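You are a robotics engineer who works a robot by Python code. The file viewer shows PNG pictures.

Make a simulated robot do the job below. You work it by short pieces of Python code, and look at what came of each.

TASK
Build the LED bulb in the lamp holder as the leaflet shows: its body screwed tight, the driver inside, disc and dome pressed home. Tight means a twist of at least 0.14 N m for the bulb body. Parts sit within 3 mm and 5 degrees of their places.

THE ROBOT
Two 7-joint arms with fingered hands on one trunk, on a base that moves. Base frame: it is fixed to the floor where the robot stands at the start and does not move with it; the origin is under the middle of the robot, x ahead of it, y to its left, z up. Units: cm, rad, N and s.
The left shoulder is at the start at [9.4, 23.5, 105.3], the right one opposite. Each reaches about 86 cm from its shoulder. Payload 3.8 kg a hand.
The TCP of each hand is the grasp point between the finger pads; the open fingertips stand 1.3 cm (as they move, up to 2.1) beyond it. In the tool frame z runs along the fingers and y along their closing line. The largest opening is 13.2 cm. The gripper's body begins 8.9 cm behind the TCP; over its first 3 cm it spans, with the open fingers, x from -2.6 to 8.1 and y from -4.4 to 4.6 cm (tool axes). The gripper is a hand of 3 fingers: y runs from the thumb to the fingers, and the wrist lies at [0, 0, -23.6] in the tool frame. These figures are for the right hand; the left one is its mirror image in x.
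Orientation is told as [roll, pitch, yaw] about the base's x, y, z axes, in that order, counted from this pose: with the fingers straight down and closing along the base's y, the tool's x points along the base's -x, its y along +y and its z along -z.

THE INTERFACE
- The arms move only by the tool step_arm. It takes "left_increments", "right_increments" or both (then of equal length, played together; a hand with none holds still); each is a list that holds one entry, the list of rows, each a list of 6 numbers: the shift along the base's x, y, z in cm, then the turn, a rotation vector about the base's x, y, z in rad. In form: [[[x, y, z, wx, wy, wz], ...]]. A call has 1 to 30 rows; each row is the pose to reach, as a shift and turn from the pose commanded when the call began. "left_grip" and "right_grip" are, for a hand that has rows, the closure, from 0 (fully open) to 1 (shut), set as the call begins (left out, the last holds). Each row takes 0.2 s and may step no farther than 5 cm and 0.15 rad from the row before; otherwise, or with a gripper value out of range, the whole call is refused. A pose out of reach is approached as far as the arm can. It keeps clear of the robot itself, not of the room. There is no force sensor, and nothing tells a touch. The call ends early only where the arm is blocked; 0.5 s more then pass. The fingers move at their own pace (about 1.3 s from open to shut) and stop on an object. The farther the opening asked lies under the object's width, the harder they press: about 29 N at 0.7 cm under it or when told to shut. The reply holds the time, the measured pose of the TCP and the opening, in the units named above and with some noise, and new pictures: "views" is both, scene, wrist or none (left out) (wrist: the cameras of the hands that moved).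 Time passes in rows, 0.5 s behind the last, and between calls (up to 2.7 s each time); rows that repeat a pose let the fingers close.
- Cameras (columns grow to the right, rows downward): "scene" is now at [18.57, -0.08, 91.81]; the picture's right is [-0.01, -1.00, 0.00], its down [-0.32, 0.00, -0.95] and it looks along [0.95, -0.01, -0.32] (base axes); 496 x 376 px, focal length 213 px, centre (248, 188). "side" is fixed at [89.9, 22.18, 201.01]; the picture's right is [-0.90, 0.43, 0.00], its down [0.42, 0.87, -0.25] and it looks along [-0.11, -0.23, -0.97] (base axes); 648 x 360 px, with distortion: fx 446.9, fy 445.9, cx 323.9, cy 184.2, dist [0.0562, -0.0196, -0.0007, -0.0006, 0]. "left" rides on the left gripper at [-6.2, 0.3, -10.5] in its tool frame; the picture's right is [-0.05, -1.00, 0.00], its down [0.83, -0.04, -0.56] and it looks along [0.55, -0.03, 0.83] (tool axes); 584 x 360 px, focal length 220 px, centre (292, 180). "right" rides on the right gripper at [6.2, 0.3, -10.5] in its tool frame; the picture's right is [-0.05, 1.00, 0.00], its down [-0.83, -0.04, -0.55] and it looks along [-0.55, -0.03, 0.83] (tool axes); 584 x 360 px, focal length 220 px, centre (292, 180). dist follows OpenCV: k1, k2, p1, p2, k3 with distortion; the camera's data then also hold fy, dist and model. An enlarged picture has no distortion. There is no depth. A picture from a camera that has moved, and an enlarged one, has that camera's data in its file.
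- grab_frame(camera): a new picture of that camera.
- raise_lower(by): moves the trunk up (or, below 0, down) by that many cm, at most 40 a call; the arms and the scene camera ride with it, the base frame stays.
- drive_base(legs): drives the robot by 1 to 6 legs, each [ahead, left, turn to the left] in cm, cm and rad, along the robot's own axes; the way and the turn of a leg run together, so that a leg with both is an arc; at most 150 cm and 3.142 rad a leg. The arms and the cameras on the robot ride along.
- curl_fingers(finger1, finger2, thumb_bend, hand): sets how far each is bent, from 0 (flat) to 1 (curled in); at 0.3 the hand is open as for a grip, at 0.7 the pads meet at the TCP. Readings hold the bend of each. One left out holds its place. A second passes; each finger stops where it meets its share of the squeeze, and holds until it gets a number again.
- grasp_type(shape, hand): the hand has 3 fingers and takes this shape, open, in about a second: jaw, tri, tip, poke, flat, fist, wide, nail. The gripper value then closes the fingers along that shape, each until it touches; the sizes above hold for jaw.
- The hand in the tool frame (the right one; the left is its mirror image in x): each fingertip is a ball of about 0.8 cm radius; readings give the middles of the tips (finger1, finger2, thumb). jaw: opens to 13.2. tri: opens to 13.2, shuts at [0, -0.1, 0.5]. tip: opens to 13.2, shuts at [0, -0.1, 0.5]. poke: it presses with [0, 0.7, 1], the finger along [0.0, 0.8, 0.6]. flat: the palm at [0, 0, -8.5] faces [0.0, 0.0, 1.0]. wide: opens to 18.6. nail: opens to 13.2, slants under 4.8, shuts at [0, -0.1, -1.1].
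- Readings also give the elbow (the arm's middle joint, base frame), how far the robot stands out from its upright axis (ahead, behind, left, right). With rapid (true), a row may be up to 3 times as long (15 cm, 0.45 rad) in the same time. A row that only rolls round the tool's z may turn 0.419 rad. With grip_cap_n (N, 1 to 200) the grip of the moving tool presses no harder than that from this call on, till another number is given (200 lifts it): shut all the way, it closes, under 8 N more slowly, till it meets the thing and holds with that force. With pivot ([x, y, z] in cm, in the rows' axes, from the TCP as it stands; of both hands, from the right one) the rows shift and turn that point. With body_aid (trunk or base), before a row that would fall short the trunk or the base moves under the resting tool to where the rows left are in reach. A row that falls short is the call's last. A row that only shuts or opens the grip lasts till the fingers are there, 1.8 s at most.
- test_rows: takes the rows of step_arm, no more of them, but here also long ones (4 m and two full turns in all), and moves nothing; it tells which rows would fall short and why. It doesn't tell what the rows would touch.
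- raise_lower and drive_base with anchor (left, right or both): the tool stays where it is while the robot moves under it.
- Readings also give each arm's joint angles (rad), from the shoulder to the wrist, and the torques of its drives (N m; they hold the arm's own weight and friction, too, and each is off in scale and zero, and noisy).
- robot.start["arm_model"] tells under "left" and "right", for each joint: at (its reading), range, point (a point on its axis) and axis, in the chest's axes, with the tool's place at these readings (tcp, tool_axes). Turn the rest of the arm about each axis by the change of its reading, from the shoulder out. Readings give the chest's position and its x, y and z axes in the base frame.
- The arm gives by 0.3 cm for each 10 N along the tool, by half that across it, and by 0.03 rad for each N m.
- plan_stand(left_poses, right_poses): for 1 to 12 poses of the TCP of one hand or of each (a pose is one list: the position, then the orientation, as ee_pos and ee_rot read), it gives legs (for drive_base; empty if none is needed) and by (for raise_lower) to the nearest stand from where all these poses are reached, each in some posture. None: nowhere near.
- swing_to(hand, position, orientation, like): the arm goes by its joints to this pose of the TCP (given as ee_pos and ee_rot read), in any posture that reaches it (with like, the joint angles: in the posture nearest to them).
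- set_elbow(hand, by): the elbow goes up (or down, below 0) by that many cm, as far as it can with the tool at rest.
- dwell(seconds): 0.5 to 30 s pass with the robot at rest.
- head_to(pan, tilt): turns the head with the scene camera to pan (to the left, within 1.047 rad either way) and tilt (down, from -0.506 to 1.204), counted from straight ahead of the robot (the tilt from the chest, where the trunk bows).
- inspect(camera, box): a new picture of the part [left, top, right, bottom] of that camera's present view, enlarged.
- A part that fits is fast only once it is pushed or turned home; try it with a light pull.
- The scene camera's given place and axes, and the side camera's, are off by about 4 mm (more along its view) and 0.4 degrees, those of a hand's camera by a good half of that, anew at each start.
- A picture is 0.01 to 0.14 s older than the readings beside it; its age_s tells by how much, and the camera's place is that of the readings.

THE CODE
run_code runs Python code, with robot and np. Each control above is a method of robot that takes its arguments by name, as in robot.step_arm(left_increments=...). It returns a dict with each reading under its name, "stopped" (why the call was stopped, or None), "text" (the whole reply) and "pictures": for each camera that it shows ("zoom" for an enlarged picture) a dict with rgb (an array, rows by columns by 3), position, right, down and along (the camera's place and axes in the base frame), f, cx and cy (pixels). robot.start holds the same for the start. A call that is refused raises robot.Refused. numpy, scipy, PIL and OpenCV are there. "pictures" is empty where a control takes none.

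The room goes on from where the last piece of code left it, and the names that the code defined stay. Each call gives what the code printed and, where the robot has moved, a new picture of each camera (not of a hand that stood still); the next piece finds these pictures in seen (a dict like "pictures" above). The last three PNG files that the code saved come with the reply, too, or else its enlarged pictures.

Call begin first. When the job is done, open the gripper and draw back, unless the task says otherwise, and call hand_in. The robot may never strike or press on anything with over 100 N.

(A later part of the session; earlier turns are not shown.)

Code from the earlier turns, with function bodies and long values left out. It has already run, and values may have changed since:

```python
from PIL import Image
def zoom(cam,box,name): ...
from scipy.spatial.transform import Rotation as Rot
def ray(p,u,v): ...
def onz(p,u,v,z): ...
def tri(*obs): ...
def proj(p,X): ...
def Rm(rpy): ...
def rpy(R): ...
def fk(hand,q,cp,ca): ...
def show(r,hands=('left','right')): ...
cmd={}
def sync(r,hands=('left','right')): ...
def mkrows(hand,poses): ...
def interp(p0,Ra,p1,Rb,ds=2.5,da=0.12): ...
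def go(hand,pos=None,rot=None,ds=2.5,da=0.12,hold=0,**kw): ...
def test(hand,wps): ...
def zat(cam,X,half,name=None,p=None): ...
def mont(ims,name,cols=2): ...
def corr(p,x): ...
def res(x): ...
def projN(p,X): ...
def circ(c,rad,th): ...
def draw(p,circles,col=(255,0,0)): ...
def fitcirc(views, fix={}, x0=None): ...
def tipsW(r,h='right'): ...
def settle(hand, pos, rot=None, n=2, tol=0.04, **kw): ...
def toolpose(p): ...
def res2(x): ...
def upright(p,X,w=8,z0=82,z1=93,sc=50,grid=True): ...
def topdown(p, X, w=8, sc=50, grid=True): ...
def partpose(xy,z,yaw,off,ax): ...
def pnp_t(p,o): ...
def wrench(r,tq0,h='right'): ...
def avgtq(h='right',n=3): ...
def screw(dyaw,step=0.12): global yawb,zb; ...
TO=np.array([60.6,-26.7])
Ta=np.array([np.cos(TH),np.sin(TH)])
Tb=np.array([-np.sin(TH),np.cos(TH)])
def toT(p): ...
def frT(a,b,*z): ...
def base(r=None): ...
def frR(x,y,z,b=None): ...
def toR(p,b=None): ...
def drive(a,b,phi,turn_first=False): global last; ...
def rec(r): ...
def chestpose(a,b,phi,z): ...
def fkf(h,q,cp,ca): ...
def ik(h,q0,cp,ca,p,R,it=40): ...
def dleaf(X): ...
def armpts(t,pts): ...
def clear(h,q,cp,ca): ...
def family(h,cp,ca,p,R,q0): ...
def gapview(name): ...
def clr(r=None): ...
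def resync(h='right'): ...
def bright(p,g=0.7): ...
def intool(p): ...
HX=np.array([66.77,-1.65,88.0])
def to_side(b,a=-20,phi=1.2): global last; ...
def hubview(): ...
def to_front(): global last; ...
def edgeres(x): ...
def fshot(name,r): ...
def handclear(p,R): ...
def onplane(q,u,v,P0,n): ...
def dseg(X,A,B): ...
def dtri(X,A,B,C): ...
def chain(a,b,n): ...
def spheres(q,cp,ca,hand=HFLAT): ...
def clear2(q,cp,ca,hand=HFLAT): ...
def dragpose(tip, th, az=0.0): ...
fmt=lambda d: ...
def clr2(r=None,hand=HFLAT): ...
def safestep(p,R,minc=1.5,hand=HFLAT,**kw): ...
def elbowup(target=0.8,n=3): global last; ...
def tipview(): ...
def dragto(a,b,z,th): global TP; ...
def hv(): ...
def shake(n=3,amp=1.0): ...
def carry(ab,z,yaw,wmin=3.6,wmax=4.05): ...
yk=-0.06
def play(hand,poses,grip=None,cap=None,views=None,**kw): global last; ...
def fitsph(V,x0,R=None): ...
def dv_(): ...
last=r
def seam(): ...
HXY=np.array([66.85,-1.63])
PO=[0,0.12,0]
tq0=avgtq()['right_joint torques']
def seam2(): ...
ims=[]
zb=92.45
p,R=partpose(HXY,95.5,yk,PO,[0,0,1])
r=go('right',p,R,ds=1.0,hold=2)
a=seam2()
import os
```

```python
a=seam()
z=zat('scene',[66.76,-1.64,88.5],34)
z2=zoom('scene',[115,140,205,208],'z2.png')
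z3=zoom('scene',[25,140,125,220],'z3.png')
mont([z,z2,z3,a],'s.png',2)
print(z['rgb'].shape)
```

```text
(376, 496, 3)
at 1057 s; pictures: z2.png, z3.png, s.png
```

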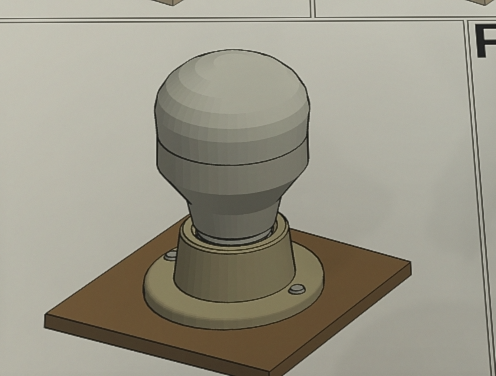

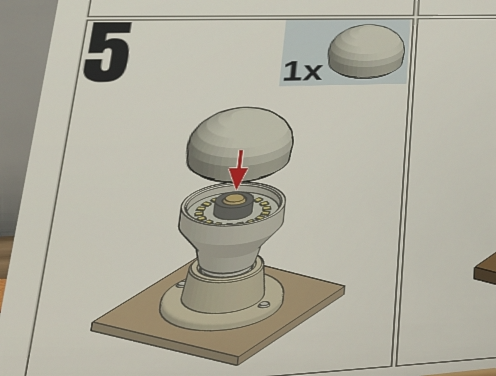

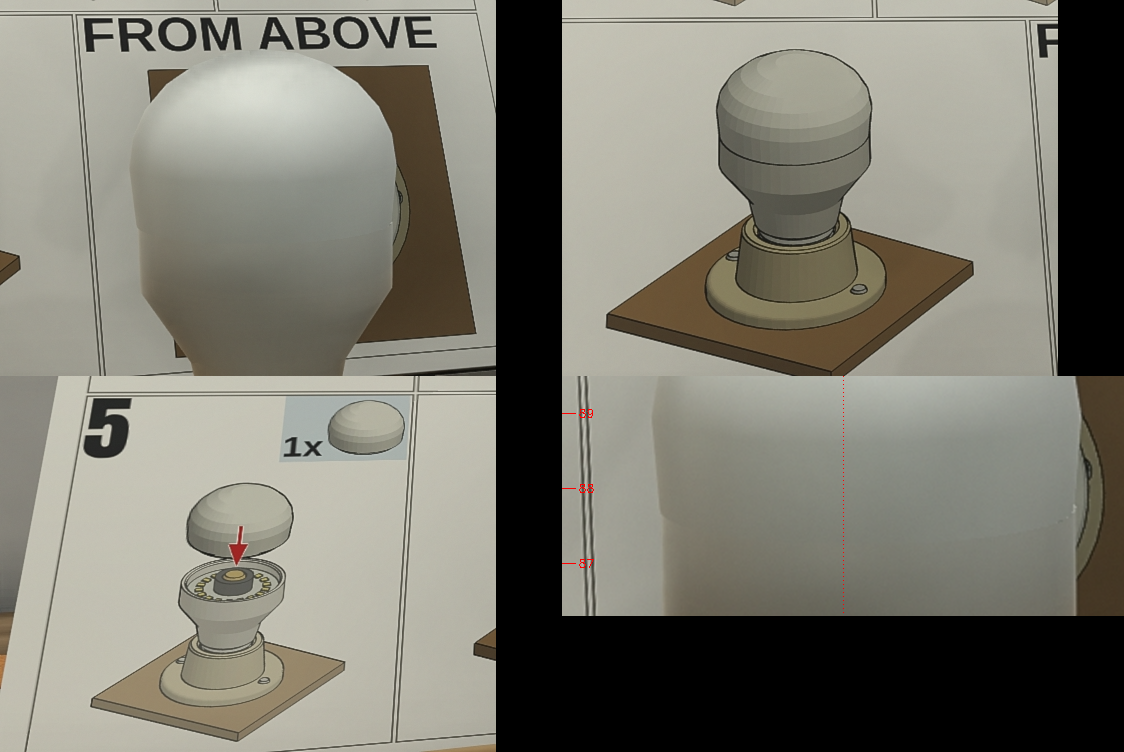

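```python
r=go('right',[67,-1.6,100],ds=1.5,grip=0.0,hold=4)
for y in [0.9,1.9,2.9]:
    r=go('right',[67+ (y/2.9)*3,-1.4,100],[0,0,y],da=0.14)
r=go('right',[72,-1.2,97],[0,0,2.9],ds=1.5)
r=go('right',[72,-1.2,90.5],[0,0,2.9],ds=1.5,hold=2)
z=zat('right',[66.77,-1.65,88.3],55,'z2.png')
print(z['position'])
Image.fromarray(upright(z,HX,w=7.5,z0=84,z1=92,sc=75)).save('s.png')
```

```text
[ 77.91  -3.07 101.06]
at 1067 s; pictures: scene, right, side, z2.png, s.png
```

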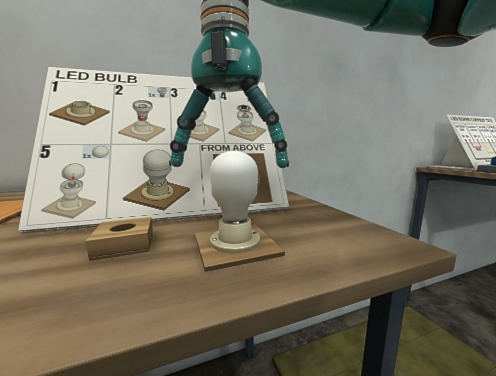

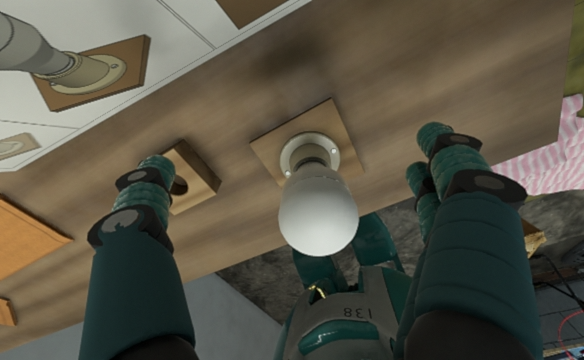

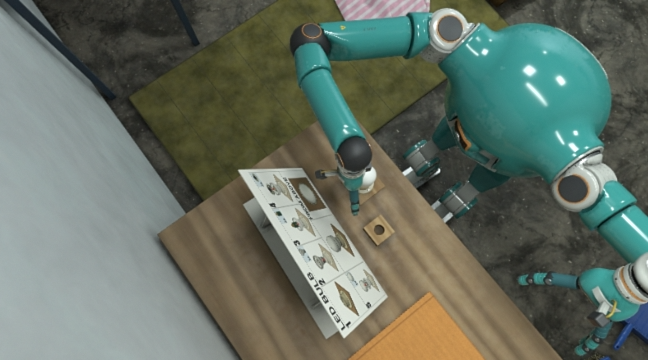

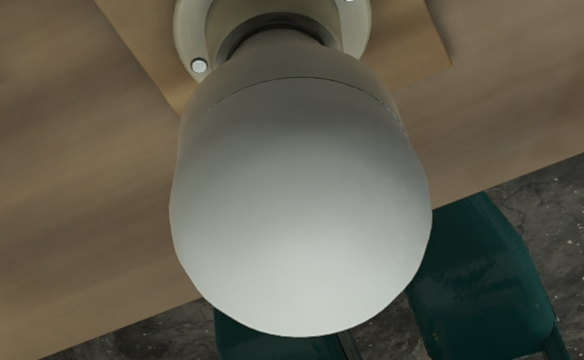

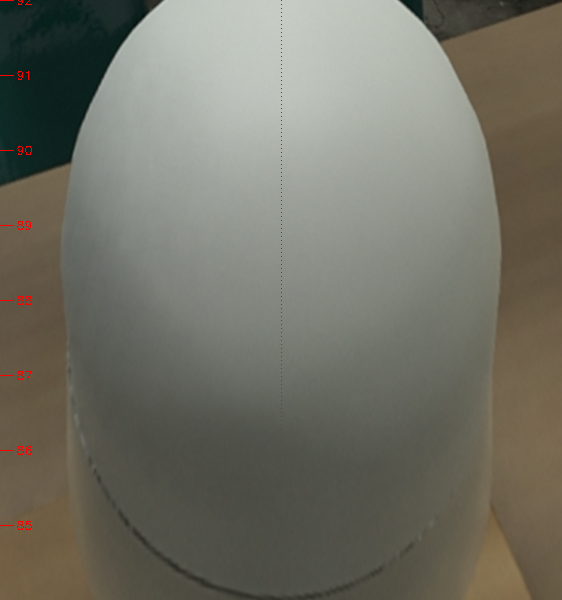

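```python
r=go('right',[72,-1.2,97],[0,0,2.9],ds=1.5)
r=go('right',[70,-1.4,100],[0,0,2.9],ds=1.5)
for y in [1.9,0.9,yk]:
    r=go('right',[67+ (y/2.9)*3,-1.4,100],[0,0,y],da=0.14)
print(toT(np.array([66.77,-1.65,88])) if True else '')
```

```text
[11.35 23.17 88.  ]
at 1076 s; pictures: scene, right, side
```

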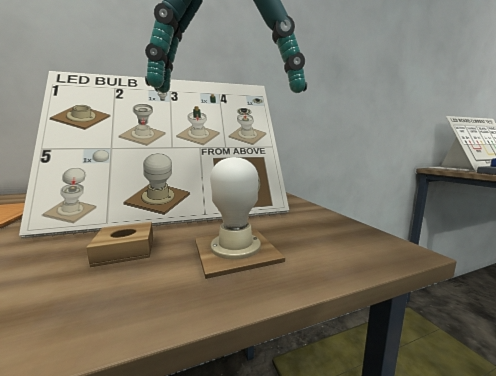

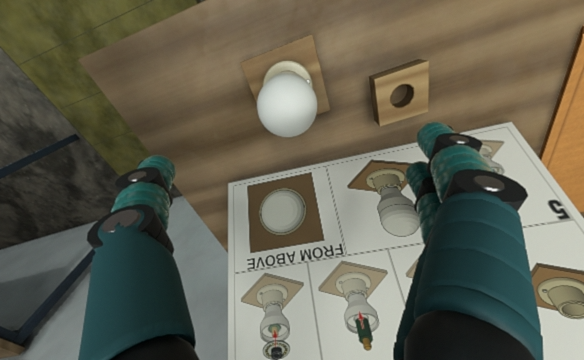

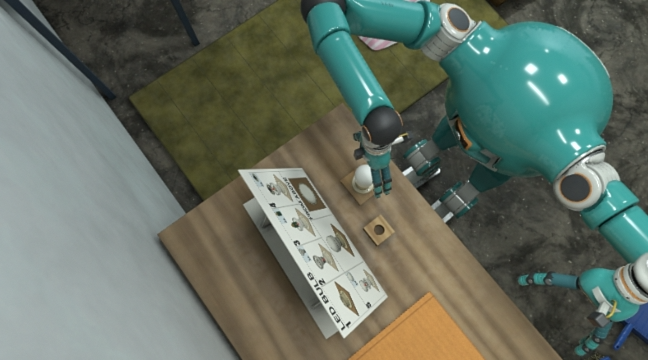

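```python
print(Ta,Tb,TO,last['chest position'])
for n in ['TZ','ZT','tz','ZTAB']:
    if n in globals(): print(n,globals()[n])
B=np.array([66.77,-1.65,88.0])
def lcampose(az,dist,zc,th,roll):
    # az: direction from bulb to camera measured from Tb toward -Ta
    d=np.r_[np.cos(az)*Tb-np.sin(az)*Ta,0]
    C=B+d*dist;C[2]=zc
    v=-d;up=np.array([0,0,1.])
    z=np.cos(th)*v-np.sin(th)*up;x=np.sin(th)*v+np.cos(th)*up
    R=np.c_[x,np.cross(z,x),z]
    R=Rot.from_rotvec(v*roll).as_matrix()@R
    return C-R@np.array([-6.2,0.3,-10.5]),R
for th in [0.5,0.8]:
  for roll in [0,0.8,-0.8,1.57,-1.57]:
    p,R=lcampose(0.2,20,89,th,roll)
    w=p+R@[0,0,-23.6]
    t=test('left',[(p+[0,0,12],R),(p,R)])
    print(th,roll,'tcp',toT(p),'wrist',toT(w),t[:330].replace('\n',' '))
```

```text
[0.98 0.21] [-0.21  0.98] [ 60.6 -26.7] [28.12, 0.25, 104.84]
ZT 79.8
0.5 0 tcp [10.09 30.89 89.41] wrist [  5.98  51.18 100.72] every row is in reach left fingertips at the last pose, as now bent (base frame): [[57.1, 2.7, 88.1], [57.6, 1.6, 90.2], [70.9, 8.2, 89.3]]
0.5 0.8 tcp [ 9.72 30.81 89.5 ] wrist [-2.35 49.49 97.38] left hand would fall short: row 1, 2 (row 1: joint 4 at its end (1 is at the shoulder); short by 1.1 cm and 0.052 rad; another posture of the arm reaches the last pose; with body_aid the robot looks for a place from which the rows are in reach) left fingertips at the last pose, as now bent (base frame): [[59.7, 3.8, 83.3], [58.8
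0.5 -0.8 tcp [10.29 30.93 89.07] wrist [14.13 52.84 96.95] every row is in reach left fingertips at the last pose, as now bent (base frame): [[58.5, 3.3, 93.5], [60.3, 2.8, 94.9], [68.9, 7.4, 83.6]]
0.5 1.57 tcp [ 9.4  30.74 89.3 ] wrist [-5.81 48.79 89.31] left hand would fall short: row 1, 2 (row 1: joint 4 at its end (1 is at the shoulder); short by 17.9 cm and 0.698 rad; the last pose is in reach with the trunk moved by 5.0 cm; with body_aid the robot looks for a place from which the rows are in reach) left fingertips at the last pose, as now bent (base frame): [[64.4, 5.9, 81.
0.5 -1.57 tcp [10.2  30.91 88.7 ] wrist [17.17 53.45 88.71] left hand would fall short: row 1, 2 (row 1: joint 4 at its end (1 is at the shoulder); short by 30.2 cm and 2.234 rad; another posture of the arm reaches the last pose; with body_aid the robot looks for a place from which the rows are in reach) left fingertips at the last pose, as now bent (base frame): [[62.8, 5.2, 96.1], [65.
0.8 0 tcp [10.01 31.3  85.79] wrist [  6.74  47.42 102.72] every row is in reach left fingertips at the last pose, as now bent (base frame): [[56.8, 3.4, 84.6], [57.5, 1.8, 86.3], [70.7, 8.7, 85.5]]
0.8 0.8 tcp [12.18 31.74 86.98] wrist [-2.99 45.44 98.77] left hand would fall short: row 2 (row 2: joint 2, 4 at its end (1 is at the shoulder); short by 11.0 cm and 0.0 rad; the last pose is in reach with the trunk moved by 5.0 cm; with body_aid the robot looks for a place from which the rows are in reach) left fingertips at the last pose, as now bent (base frame): [[61.7, 5.6, 80.8]
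0.8 -0.8 tcp [ 7.66 30.82 86.55] wrist [16.29 49.35 98.34] left hand would fall short: row 1, 2 (row 1: joint 2 at its end (1 is at the shoulder); short by 1.7 cm and 0.105 rad; another posture of the arm reaches the last pose; with body_aid the robot looks for a place from which the rows are in reach) left fingertips at the last pose, as now bent (base frame): [[55.8, 3.0, 91.0], [57.6
0.8 1.57 tcp [12.86 31.88 89.3 ] wrist [-7.   44.63 89.31] left hand would fall short: row 1, 2 (row 1: joint 4 at its end (1 is at the shoulder); short by 20.1 cm and 0.82 rad; another posture of the arm reaches the last pose; with body_aid the robot looks for a place from which the rows are in reach) left fingertips at the last pose, as now bent (base frame): [[67.3, 8.1, 81.9], [66.5
0.8 -1.57 tcp [ 6.56 30.6  88.7 ] wrist [19.89 50.08 88.71] left hand would fall short: row 1, 2 (row 1: joint 2, 6 at its end (1 is at the shoulder); short by 25.7 cm and 1.937 rad; another posture of the arm reaches the last pose; with body_aid the robot looks for a place from which the rows are in reach) left fingertips at the last pose, as now bent (base frame): [[59.2, 4.5, 96.1], [
at 1076 s; pictures: scene, side
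```

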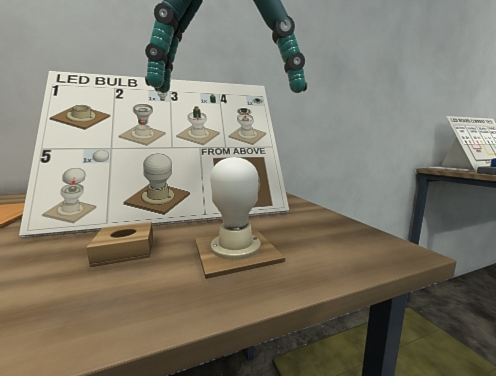

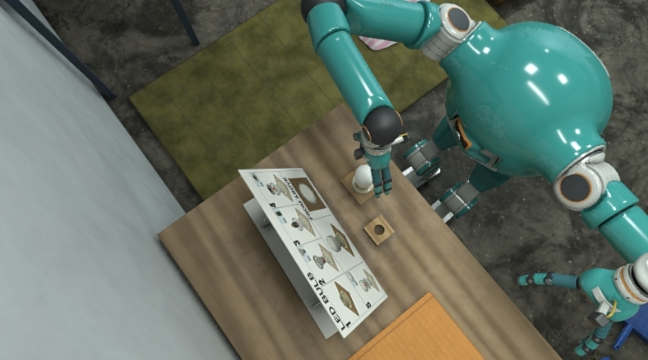

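```python
p1,R1=lcampose(0.15,33,89,0.5,0)
p2,R2=lcampose(0.15,24,89,0.5,0)
print(test('left',[(p1+[0,0,14],R1),(p1,R1),(p2,R2)]))
r=go('left',p1+[0,0,14],R1,ds=2.5,da=0.1)
show(r,['left'])
```

```text
every row is in reach
left fingertips at the last pose, as now bent (base frame): [[55.9, 6.9, 88.1], [56.3, 5.8, 90.2], [70.0, 11.8, 89.3]]
t 1080.6 stopped None base [23.53, -0.58, 0.208] chest [28.12, 0.24, 104.84] out [48.0, 28.0, 59.4, 44.6]
left pos [59.65, 17.74, 103.47] rot [-0.004, 1.067, 1.936] w 13.21 
  q [0.489, 2.105, 0.213, 2.271, -0.134, 0.607, 0.421] tq [5.71, 7.91, 5.76, -2.4, 0.4, -0.38, 0.01] elb [26.78, 52.65, 119.38]
at 1081 s; pictures: scene, left, side
```

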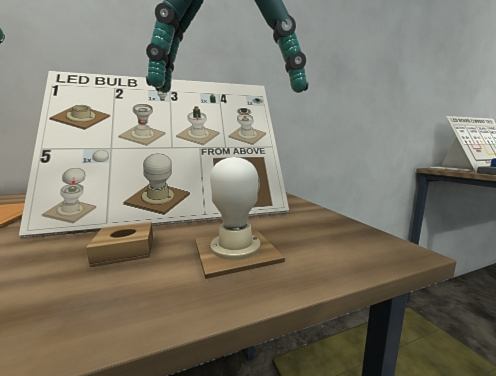

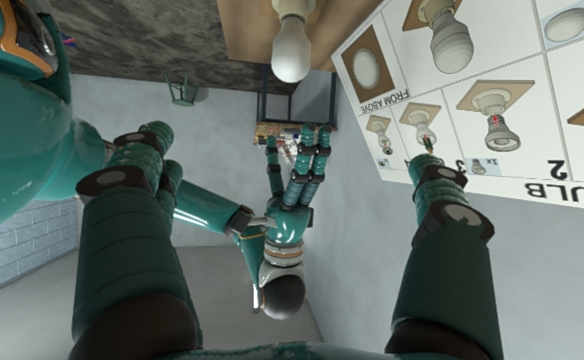

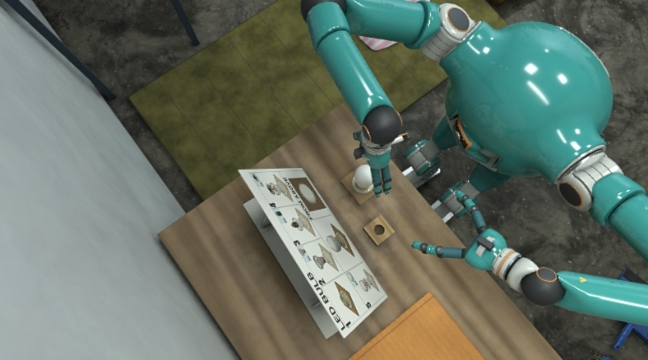

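```python
r=go('left',p1,R1,ds=2.0)
p2,R2=lcampose(0.15,23,88.6,0.5,0)
r=go('left',p2,R2,ds=1.5,hold=3)
show(r,['left'])
def seamL(z0=86.3,z1=89.5,sc=75): return upright(zat('left',[66.76,-1.64,88.8],30),HX,w=7.5,z0=z0,z1=z1,sc=sc)
def both(name='s.png'):
    a=upright(zat('scene',[66.76,-1.64,89.2],32),HX,w=7.5,z0=86.3,z1=92.3,sc=75);b=seamL(86.3,92.3)
    mont([a,b],name,2);return a,b
a,b=both()
```

```text
t 1084.4 stopped None base [23.53, -0.58, 0.208] chest [28.13, 0.24, 104.84] out [49.6, 28.0, 52.5, 44.6]
left pos [63.26, 8.57, 89.02] rot [-0.008, 1.065, 1.93] w 13.21 
  q [-0.742, 2.436, 1.049, 2.234, 0.44, 0.112, -0.429] tq [9.02, -1.52, 6.36, 0.21, 0.09, 0.28, -0.05] elb [41.0, 48.83, 115.57]
at 1084 s; pictures: scene, left, side, s.png
```

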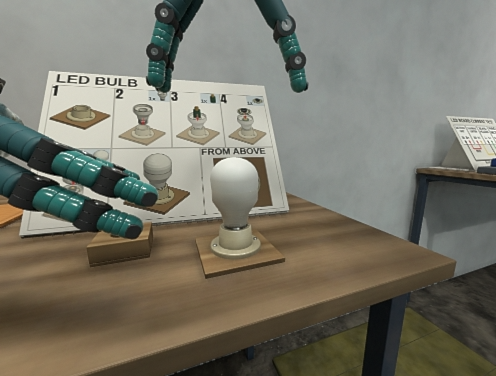

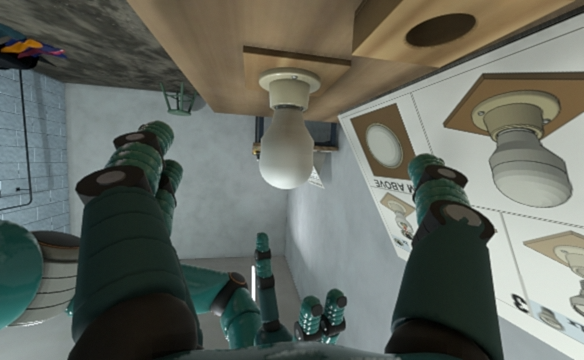

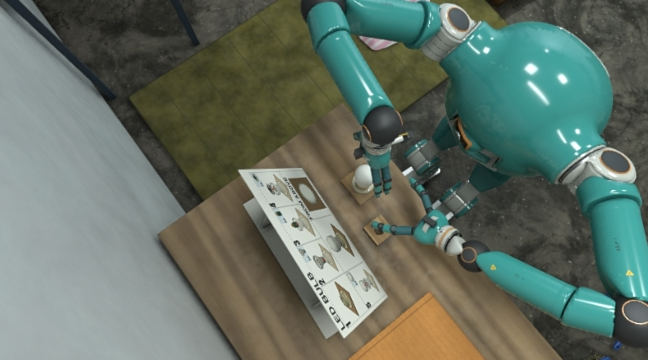

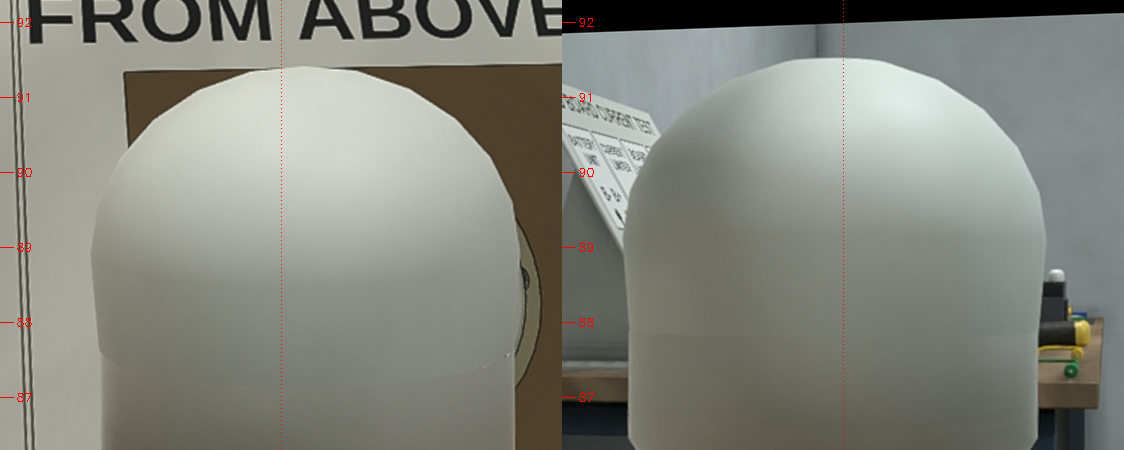

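```python
def edges(cam,name=None,n=4,zc=87.85):
    ims=[]
    for i in range(n):
        z=zat(cam,[66.76,-1.64,88.0],30 if cam=='left' else 32)
        ims.append(upright(z,HX,w=7.5,z0=zc-1.0,z1=zc+1.0,sc=150,grid=False).astype(float))
    m=np.mean(ims,0)
    lo,hi=np.percentile(m[:,300:800],[1,99]);m=np.clip((m-lo+25)/(hi-lo+50),0,1)*255
    return m.astype(np.uint8)
mont([edges('scene',zc=87.55),edges('left')],'s.png',1)
```

```text
at 1084 s; pictures: s.png
```

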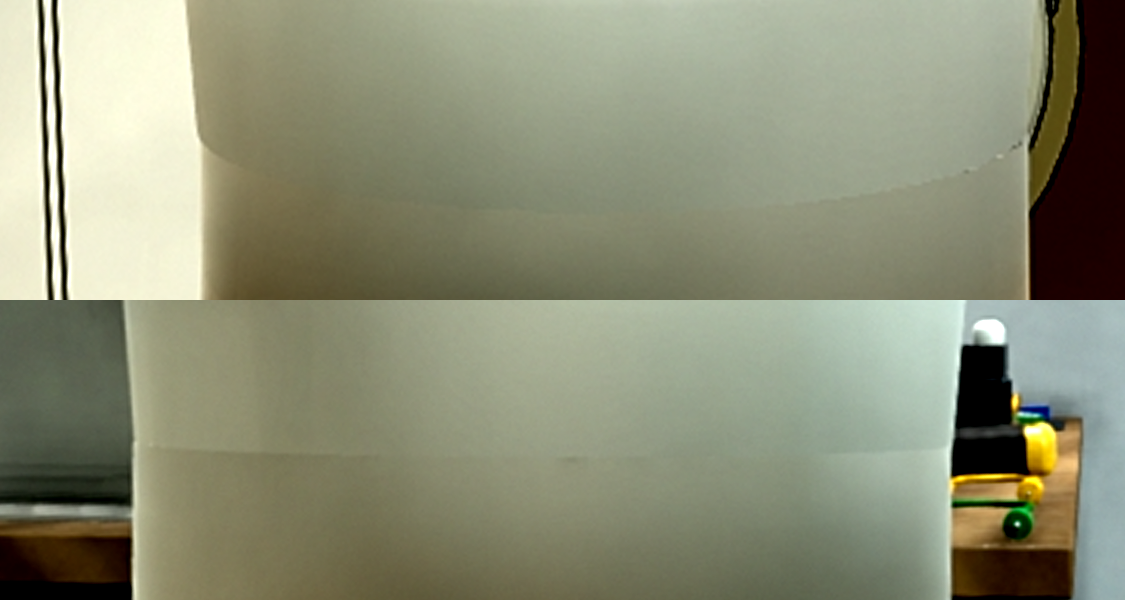

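```python
p,R=partpose(HXY,97,yk,PO,[0,0,1])
r=go('right',p,R,ds=1.5,grip=0.865,cap=200,hold=7)
p,R=partpose(HXY,93.2,yk,PO,[0,0,1])
r=go('right',p,R,ds=0.8,hold=2)
r0=avgtq(n=4);tq0=np.array(r0['right_joint torques']);show(r0,['right']);print(r0['right_fingertips'])
def both2(name='s.png',z0=86.3,z1=94.3):
    a=upright(zat('scene',[66.76,-1.64,90.3],42),HX,w=7.5,z0=z0,z1=z1,sc=70);b=upright(zat('left',[66.76,-1.64,90.3],45),HX,w=7.5,z0=z0,z1=z1,sc=70)
    mont([a,b],name,2);return a,b
both2();
```

```text
t 1090.5 stopped None base [23.53, -0.58, 0.208] chest [28.13, 0.24, 104.8] out [49.6, 28.0, 52.5, 45.7]
right pos [66.74, -1.76, 93.25] rot [0.003, -0.001, -0.063] w 1.65 
  q [2.349, 1.138, -1.45, 2.066, 1.943, -1.503, 0.127] tq [12.4   2.67  5.35 -2.42 -0.11  0.22 -0.01] elb [65.87, -31.98, 117.77]
[[1.24, 1.65, 0.54], [-1.21, 1.63, 0.42], [-0.04, -1.73, 0.45]]
at 1090 s; pictures: scene, right, side, s.png
```

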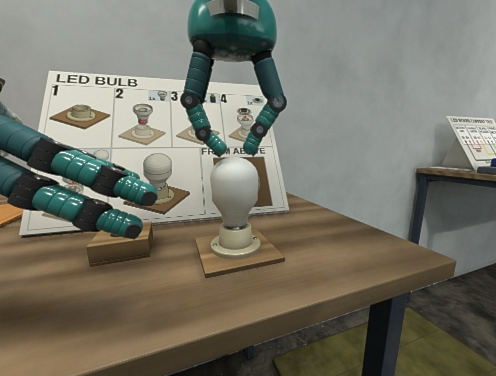

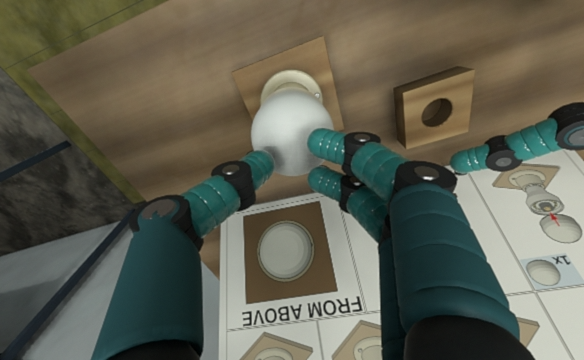

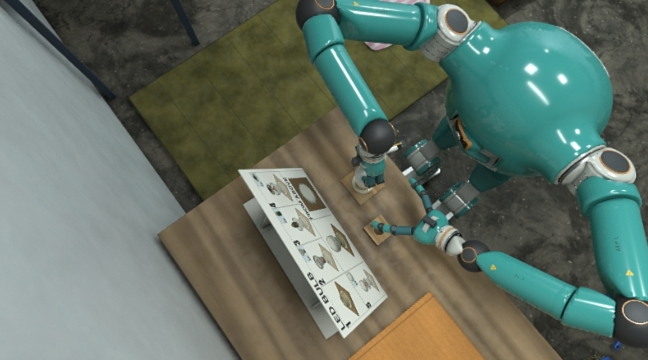

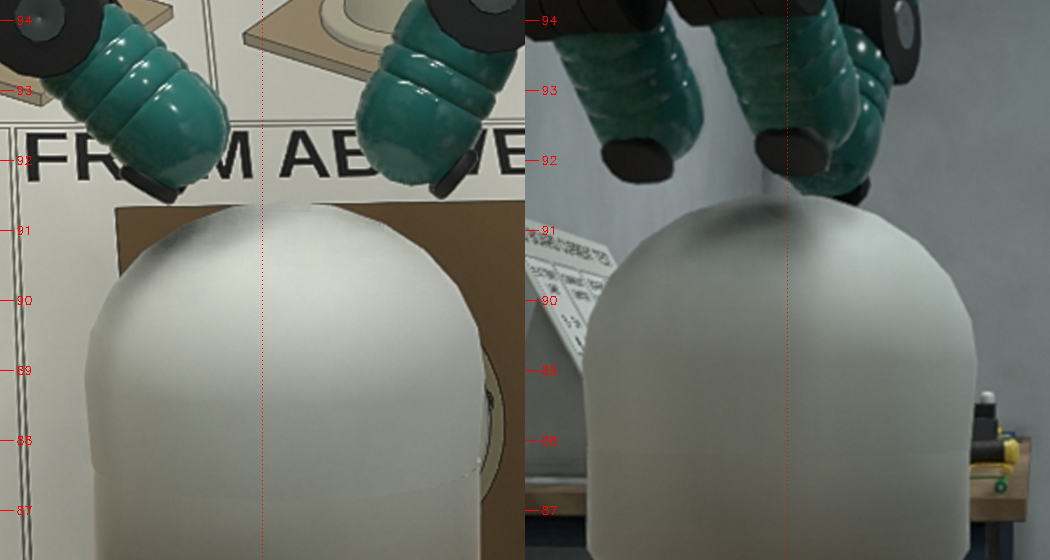

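```python
ims=[]
for zb in [92.7,92.3,91.9,91.5,91.1]:
    p,R=partpose(HXY,zb,yk,PO,[0,0,1])
    r=go('right',p,R,ds=0.2,hold=1)
    r=avgtq(n=2);F=wrench(r,tq0)
    print(zb,r['right_ee_pos'],r['right_gripper_width'],F)
    if zb in (92.3,91.1): ims.append(edges('left',n=2))
    if F[2]>32: break
mont(ims,'a.png',1)
both2();
```

```text
92.7 [66.86, -1.65, 92.62] 1.65 [-0.17  0.22  0.35]
92.3 [66.89, -1.68, 92.34] 1.85 [ 0.08 -0.7   3.81]
91.9 [66.78, -1.67, 92.43] 1.65 [-0.05 -2.68 11.38]
91.5 [66.8, -1.5, 92.23] 2.12 [ 0.66 -1.23 16.14]
91.1 [66.8, -1.49, 92.22] 2.13 [ 0.3  -2.22 23.53]
at 1100 s; pictures: scene, right, side, a.png, s.png
```

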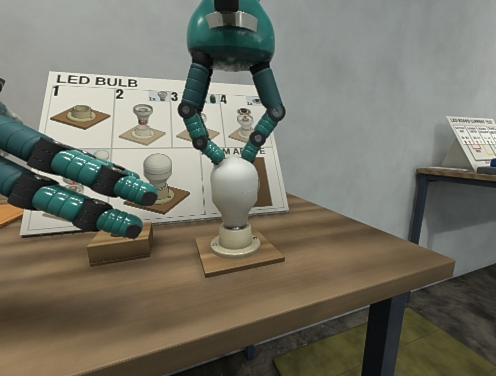

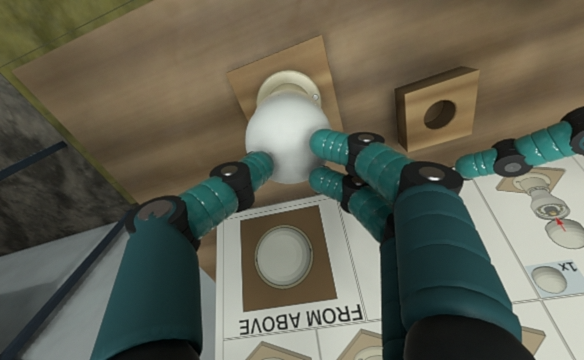

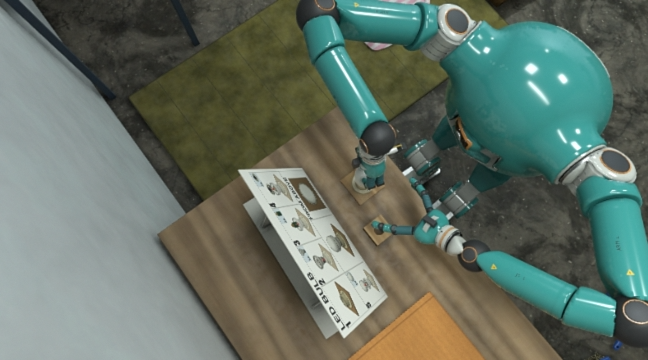

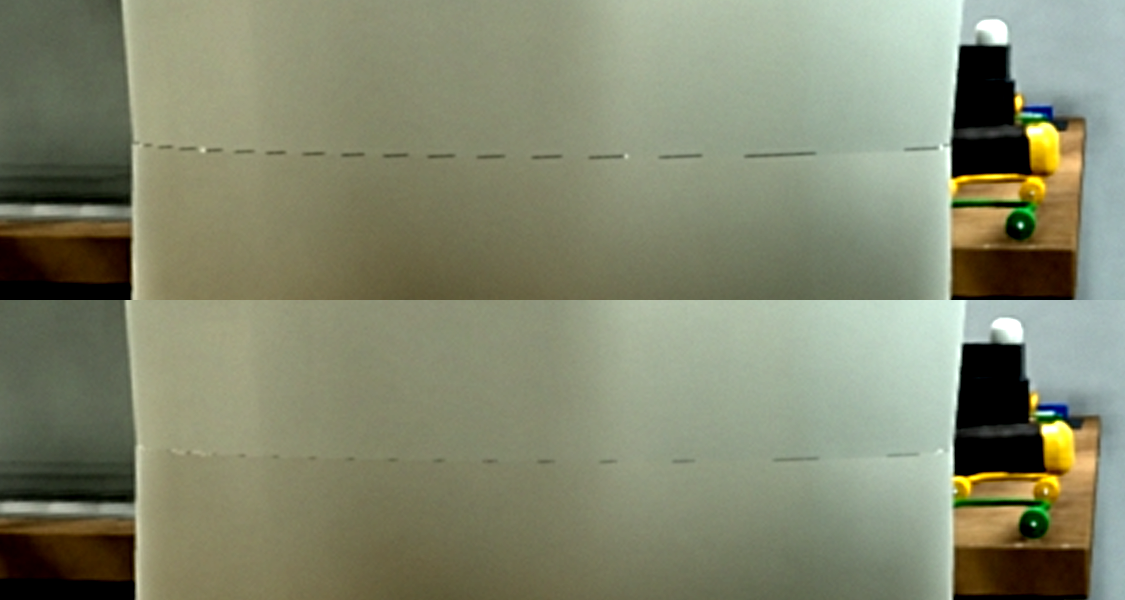

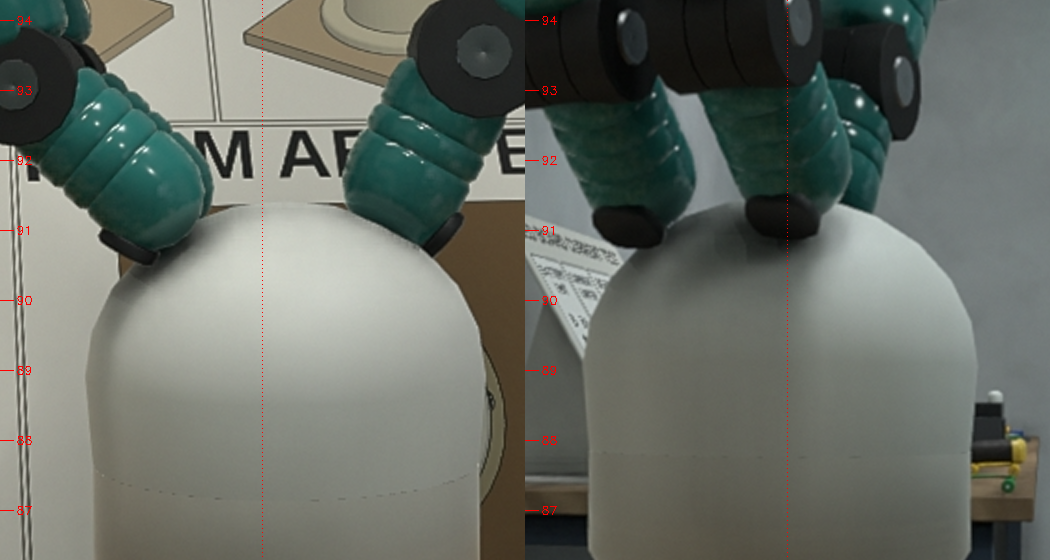

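```python
p,R=partpose(HXY,93.5,yk,PO,[0,0,1])
r=go('right',p,R,ds=0.4,hold=1)
e0=edges('left',n=2)
r=go('right',p+[0,0,0.5],R,grip=0.40,hold=7)
print(r['right_gripper_width'])
p,R=partpose([66.80,-1.60],89.4,yk,[0,0.28,0],[0,0,1])
r=go('right',p,R,ds=0.8,hold=2)
show(r,['right'])
Image.fromarray(e0).save('a.png')
both2();
```

```text
7.75
t 1104.6 stopped None base [23.53, -0.58, 0.208] chest [28.14, 0.24, 104.73] out [49.5, 28.0, 52.5, 45.9]
right pos [66.71, -1.89, 89.36] rot [0.003, -0.003, -0.062] w 7.75 
  q [2.307, 1.127, -1.51, 2.108, 1.868, -1.426, 0.152] tq [12.15, 3.19, 5.46, -2.43, -0.06, 0.17, -0.08] elb [66.64, -31.69, 116.56]
at 1105 s; pictures: scene, right, side, a.png, s.png
```

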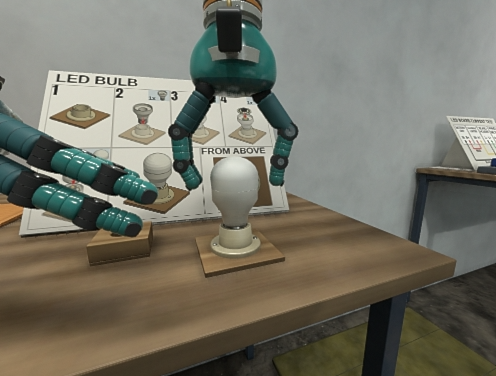

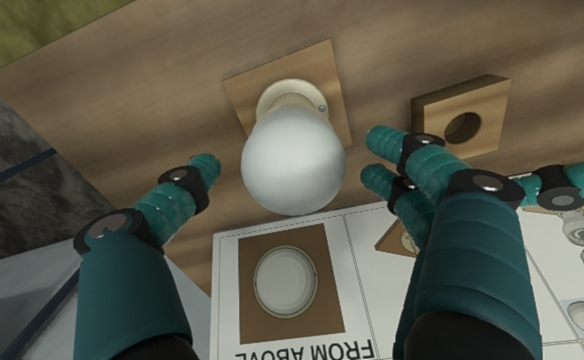

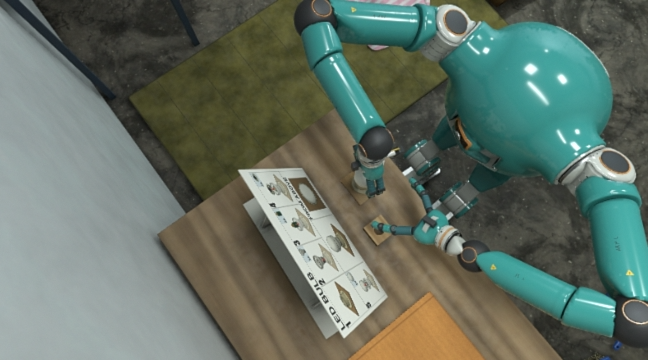

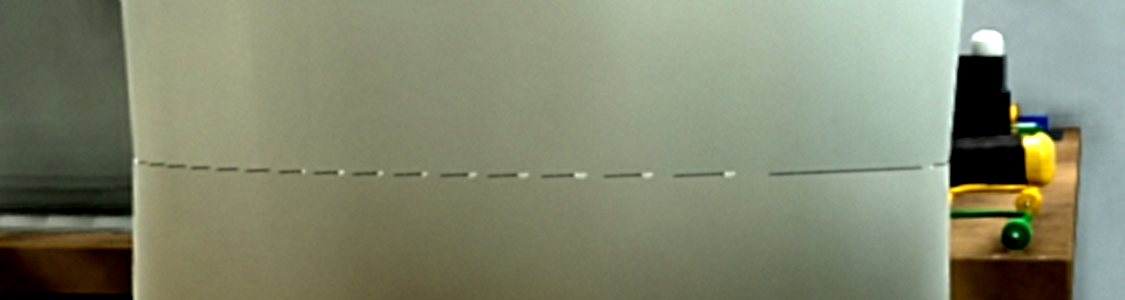

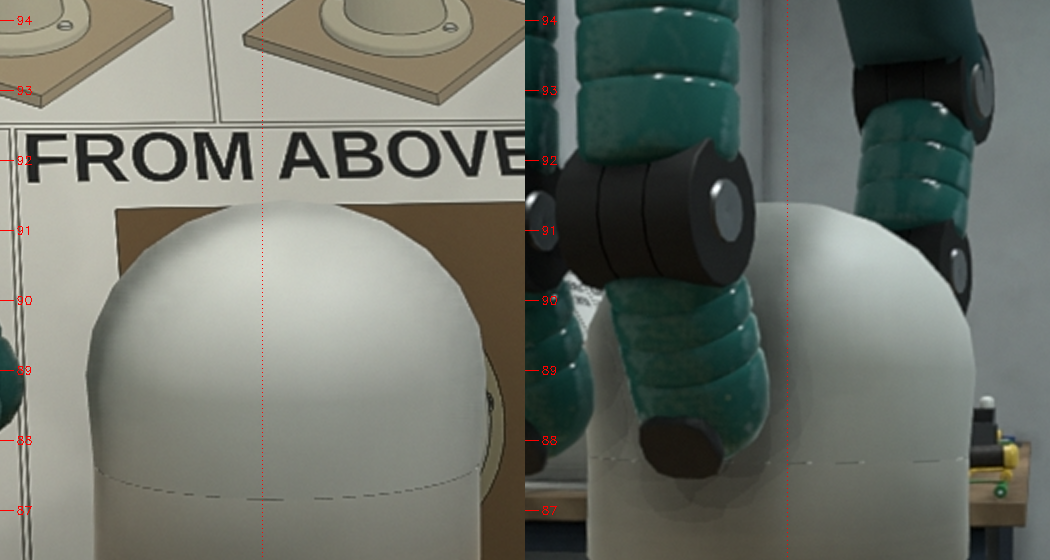

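```python
p=p+[0,0,0.15]
r=go('right',p,R,hold=1)
r=go('right',p,R,grip=1.0,cap=7,hold=14)
r0=avgtq(n=3);tq1=np.array(r0['right_joint torques']);print(r0['right_gripper_width'],r0['right_ee_pos'],r0['right_fingertips'])
ims=[edges('left',n=1)]
for dz in [0.12,0.24,0.34]:
    r=go('right',p+[0,0,dz],R,ds=0.06,hold=1)
    r=avgtq(n=2);F=wrench(r,tq1);print(dz,r['right_ee_pos'],r['right_gripper_width'],F)
    if F[2]<-3.5: break
ims.append(edges('left',n=1))
mont(ims,'a.png',1)
both2();
```

```text
4.73 [66.6, -1.95, 89.53] [[1.29, 3.21, 0.51], [-1.25, 3.29, 0.48], [0.03, -3.19, 0.51]]
0.12 [66.61, -1.93, 89.56] 4.71 [-0.34 -0.64 -2.02]
0.24 [66.73, -1.86, 89.63] 4.7 [-0.89 -0.68 -4.97]
at 1115 s; pictures: scene, right, side, a.png, s.png
```

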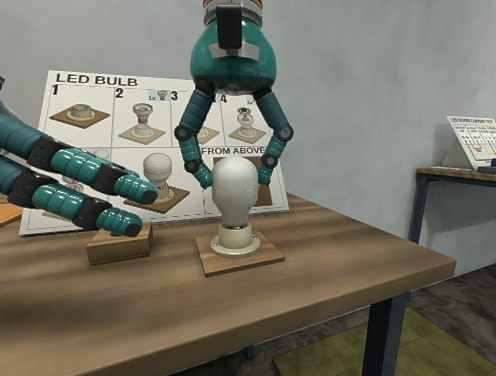

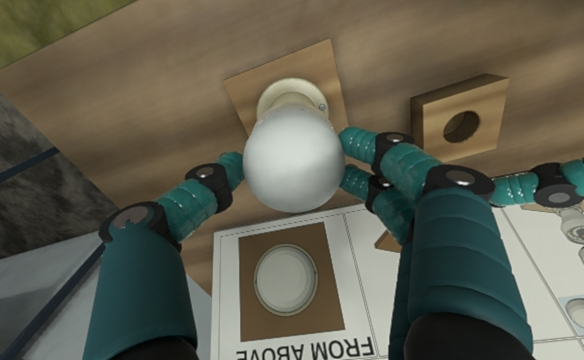

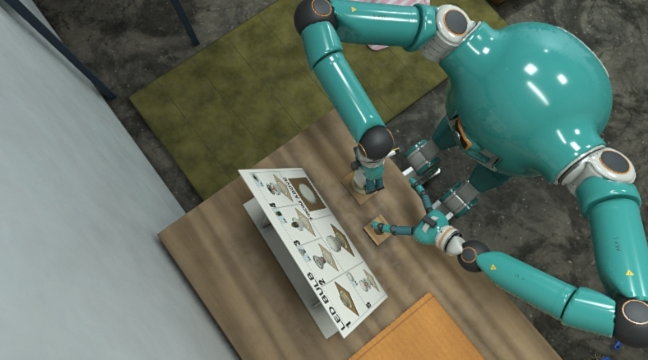

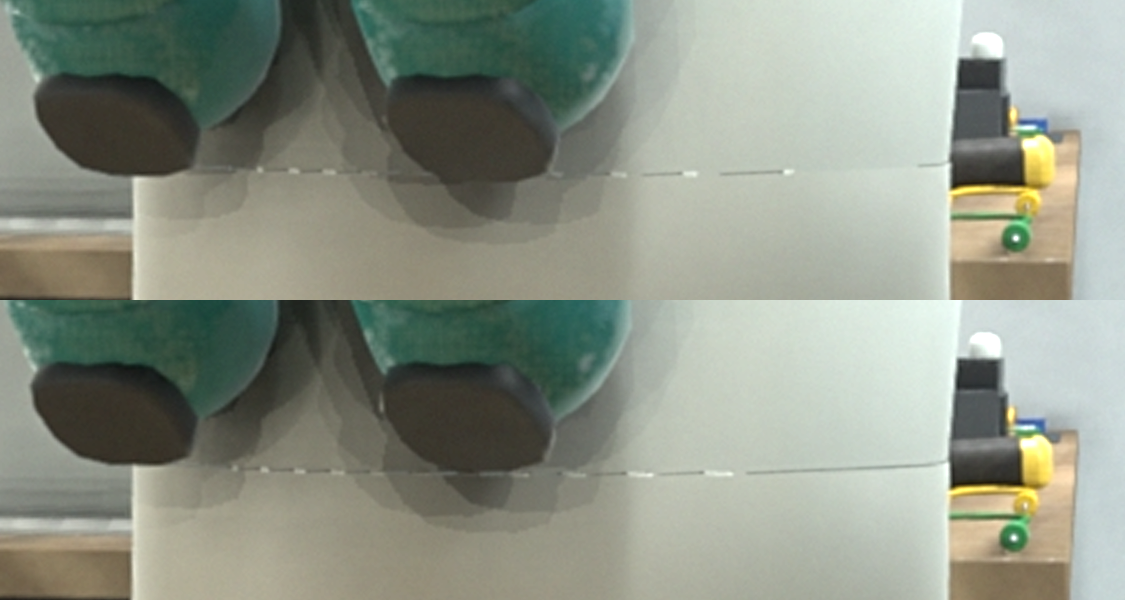

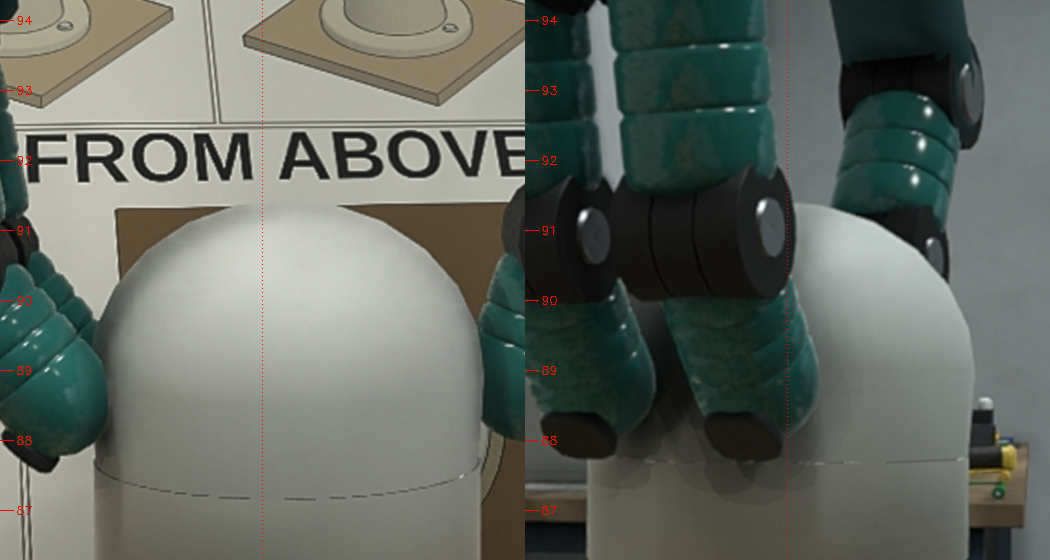

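```python
r=go('right',p,R,ds=0.1,hold=1)
r=go('right',p,R,grip=0.42,hold=6)
pb,Rb=partpose([66.82,-1.62],87.7,yk,[0,0.28,0],[0,0,1])
r=go('right',pb,Rb,ds=0.6,hold=2)
t_free=np.array(avgtq(n=4)['right_joint torques'])
r=go('right',pb,Rb,grip=1.0,cap=7,hold=14)
r0=avgtq(n=4);tq2=np.array(r0['right_joint torques']);print(r0['right_gripper_width'],r0['right_ee_pos'],r0['right_fingertips'],wrench(r0,t_free),t_free,tq2)
both2(z0=84,z1=92);
```

```text
4.64 [66.7, -1.98, 87.65] [[1.22, 3.24, 0.52], [-1.17, 3.22, 0.48], [0.0, -3.14, 0.39]] [-0.09  0.55 -1.24] [12.5   2.98  5.36 -1.89 -0.1   0.23 -0.02] [12.87  3.22  5.59 -1.97 -0.15  0.07 -0.06]
at 1128 s; pictures: scene, right, side, s.png
```

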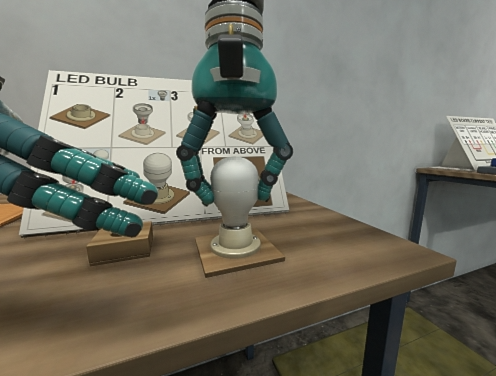

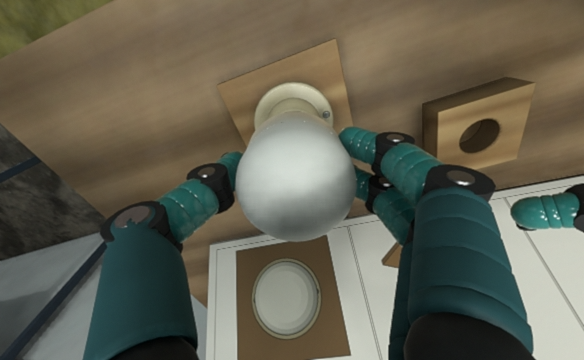

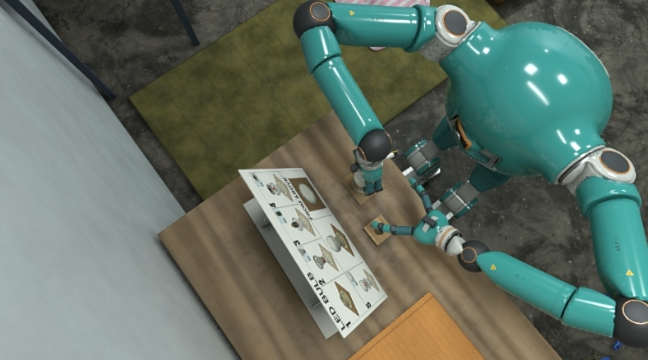

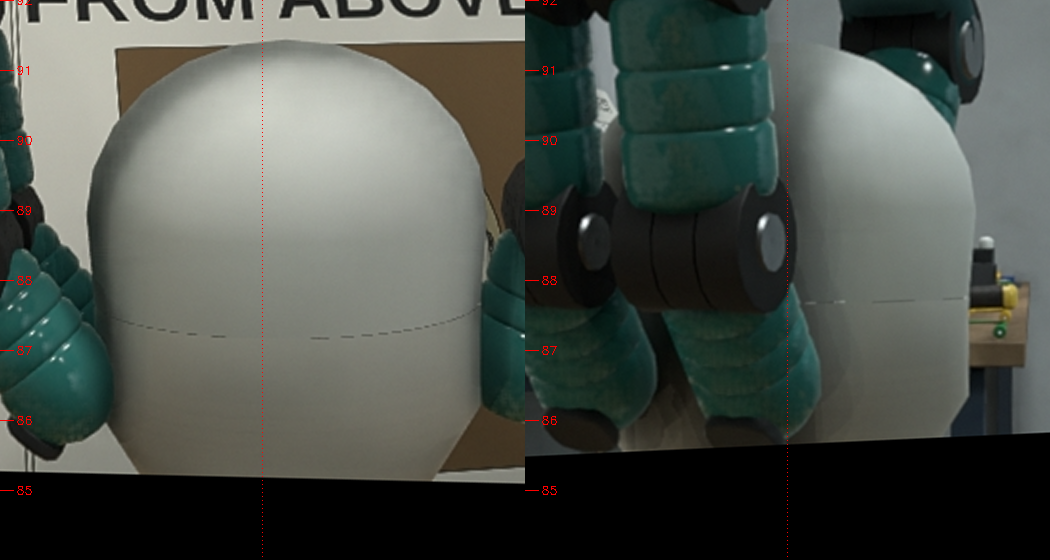

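```python
base=t_free[6]
for k in range(1,9):
    pk,Rk=partpose([66.82,-1.62],87.7,yk-0.008*k,[0,0.28,0],[0,0,1])
    r=go('right',pk,Rk,hold=1)
    r=avgtq(n=5);t=np.array(r['right_joint torques'])
    print(round(-0.008*k,3),'yaw',r['right_ee_rot'][2],'t7',round(t[6]-base,3),round(t[6]-tq2[6],3),'F',wrench(r,t_free))
    if abs(t[6]-base)>0.19 and abs(t[6]-tq2[6])>0.16: break
```

```text
-0.008 yaw -0.062 t7 -0.033 -0.001 F [-0.24  0.49 -1.11]
-0.016 yaw -0.07 t7 0.019 0.052 F [-0.29  0.29 -0.31]
-0.024 yaw -0.078 t7 0.075 0.108 F [-2.68  0.65 -2.11]
-0.032 yaw -0.084 t7 0.081 0.113 F [-1.33  0.39 -0.9 ]
-0.04 yaw -0.094 t7 0.125 0.158 F [-3.12  0.35 -0.15]
-0.048 yaw -0.098 t7 0.165 0.198 F [-2.97  2.21 -0.63]
-0.056 yaw -0.11 t7 0.185 0.218 F [-3.25  1.03 -1.9 ]
-0.064 yaw -0.112 t7 0.197 0.23 F [-3.09  0.92 -2.2 ]
at 1152 s; pictures: scene, side
```

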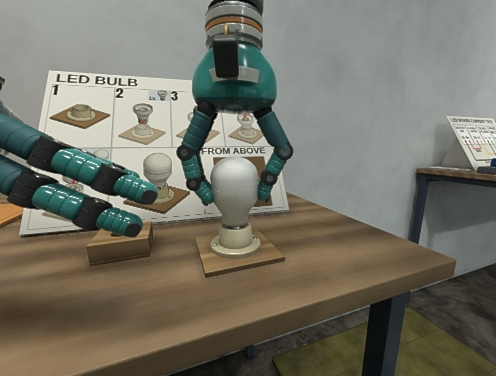

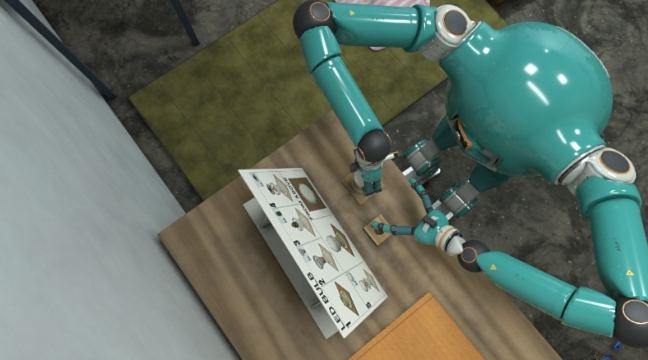

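```python
r=go('right',pk,Rk,grip=0.35,hold=7)
print(r['right_gripper_width'])
r=go('right',pk+[0,0,12],Rk,ds=1.2,hold=1)
r=go('right',pk+[-2,-4,16],Rk,ds=1.5,grip=0.0,cap=200,hold=3)
mont([edges('scene',zc=87.55,n=2),edges('left',n=2)],'a.png',1)
a=upright(zat('scene',[66.76,-1.64,86],70),HX,w=12,z0=79,z1=93,sc=40);b=upright(zat('left',[66.76,-1.64,86],75),HX,w=12,z0=79,z1=93,sc=40)
mont([a,b],'s.png',2)
```

```text
8.47
at 1158 s; pictures: scene, right, side, a.png, s.png
```

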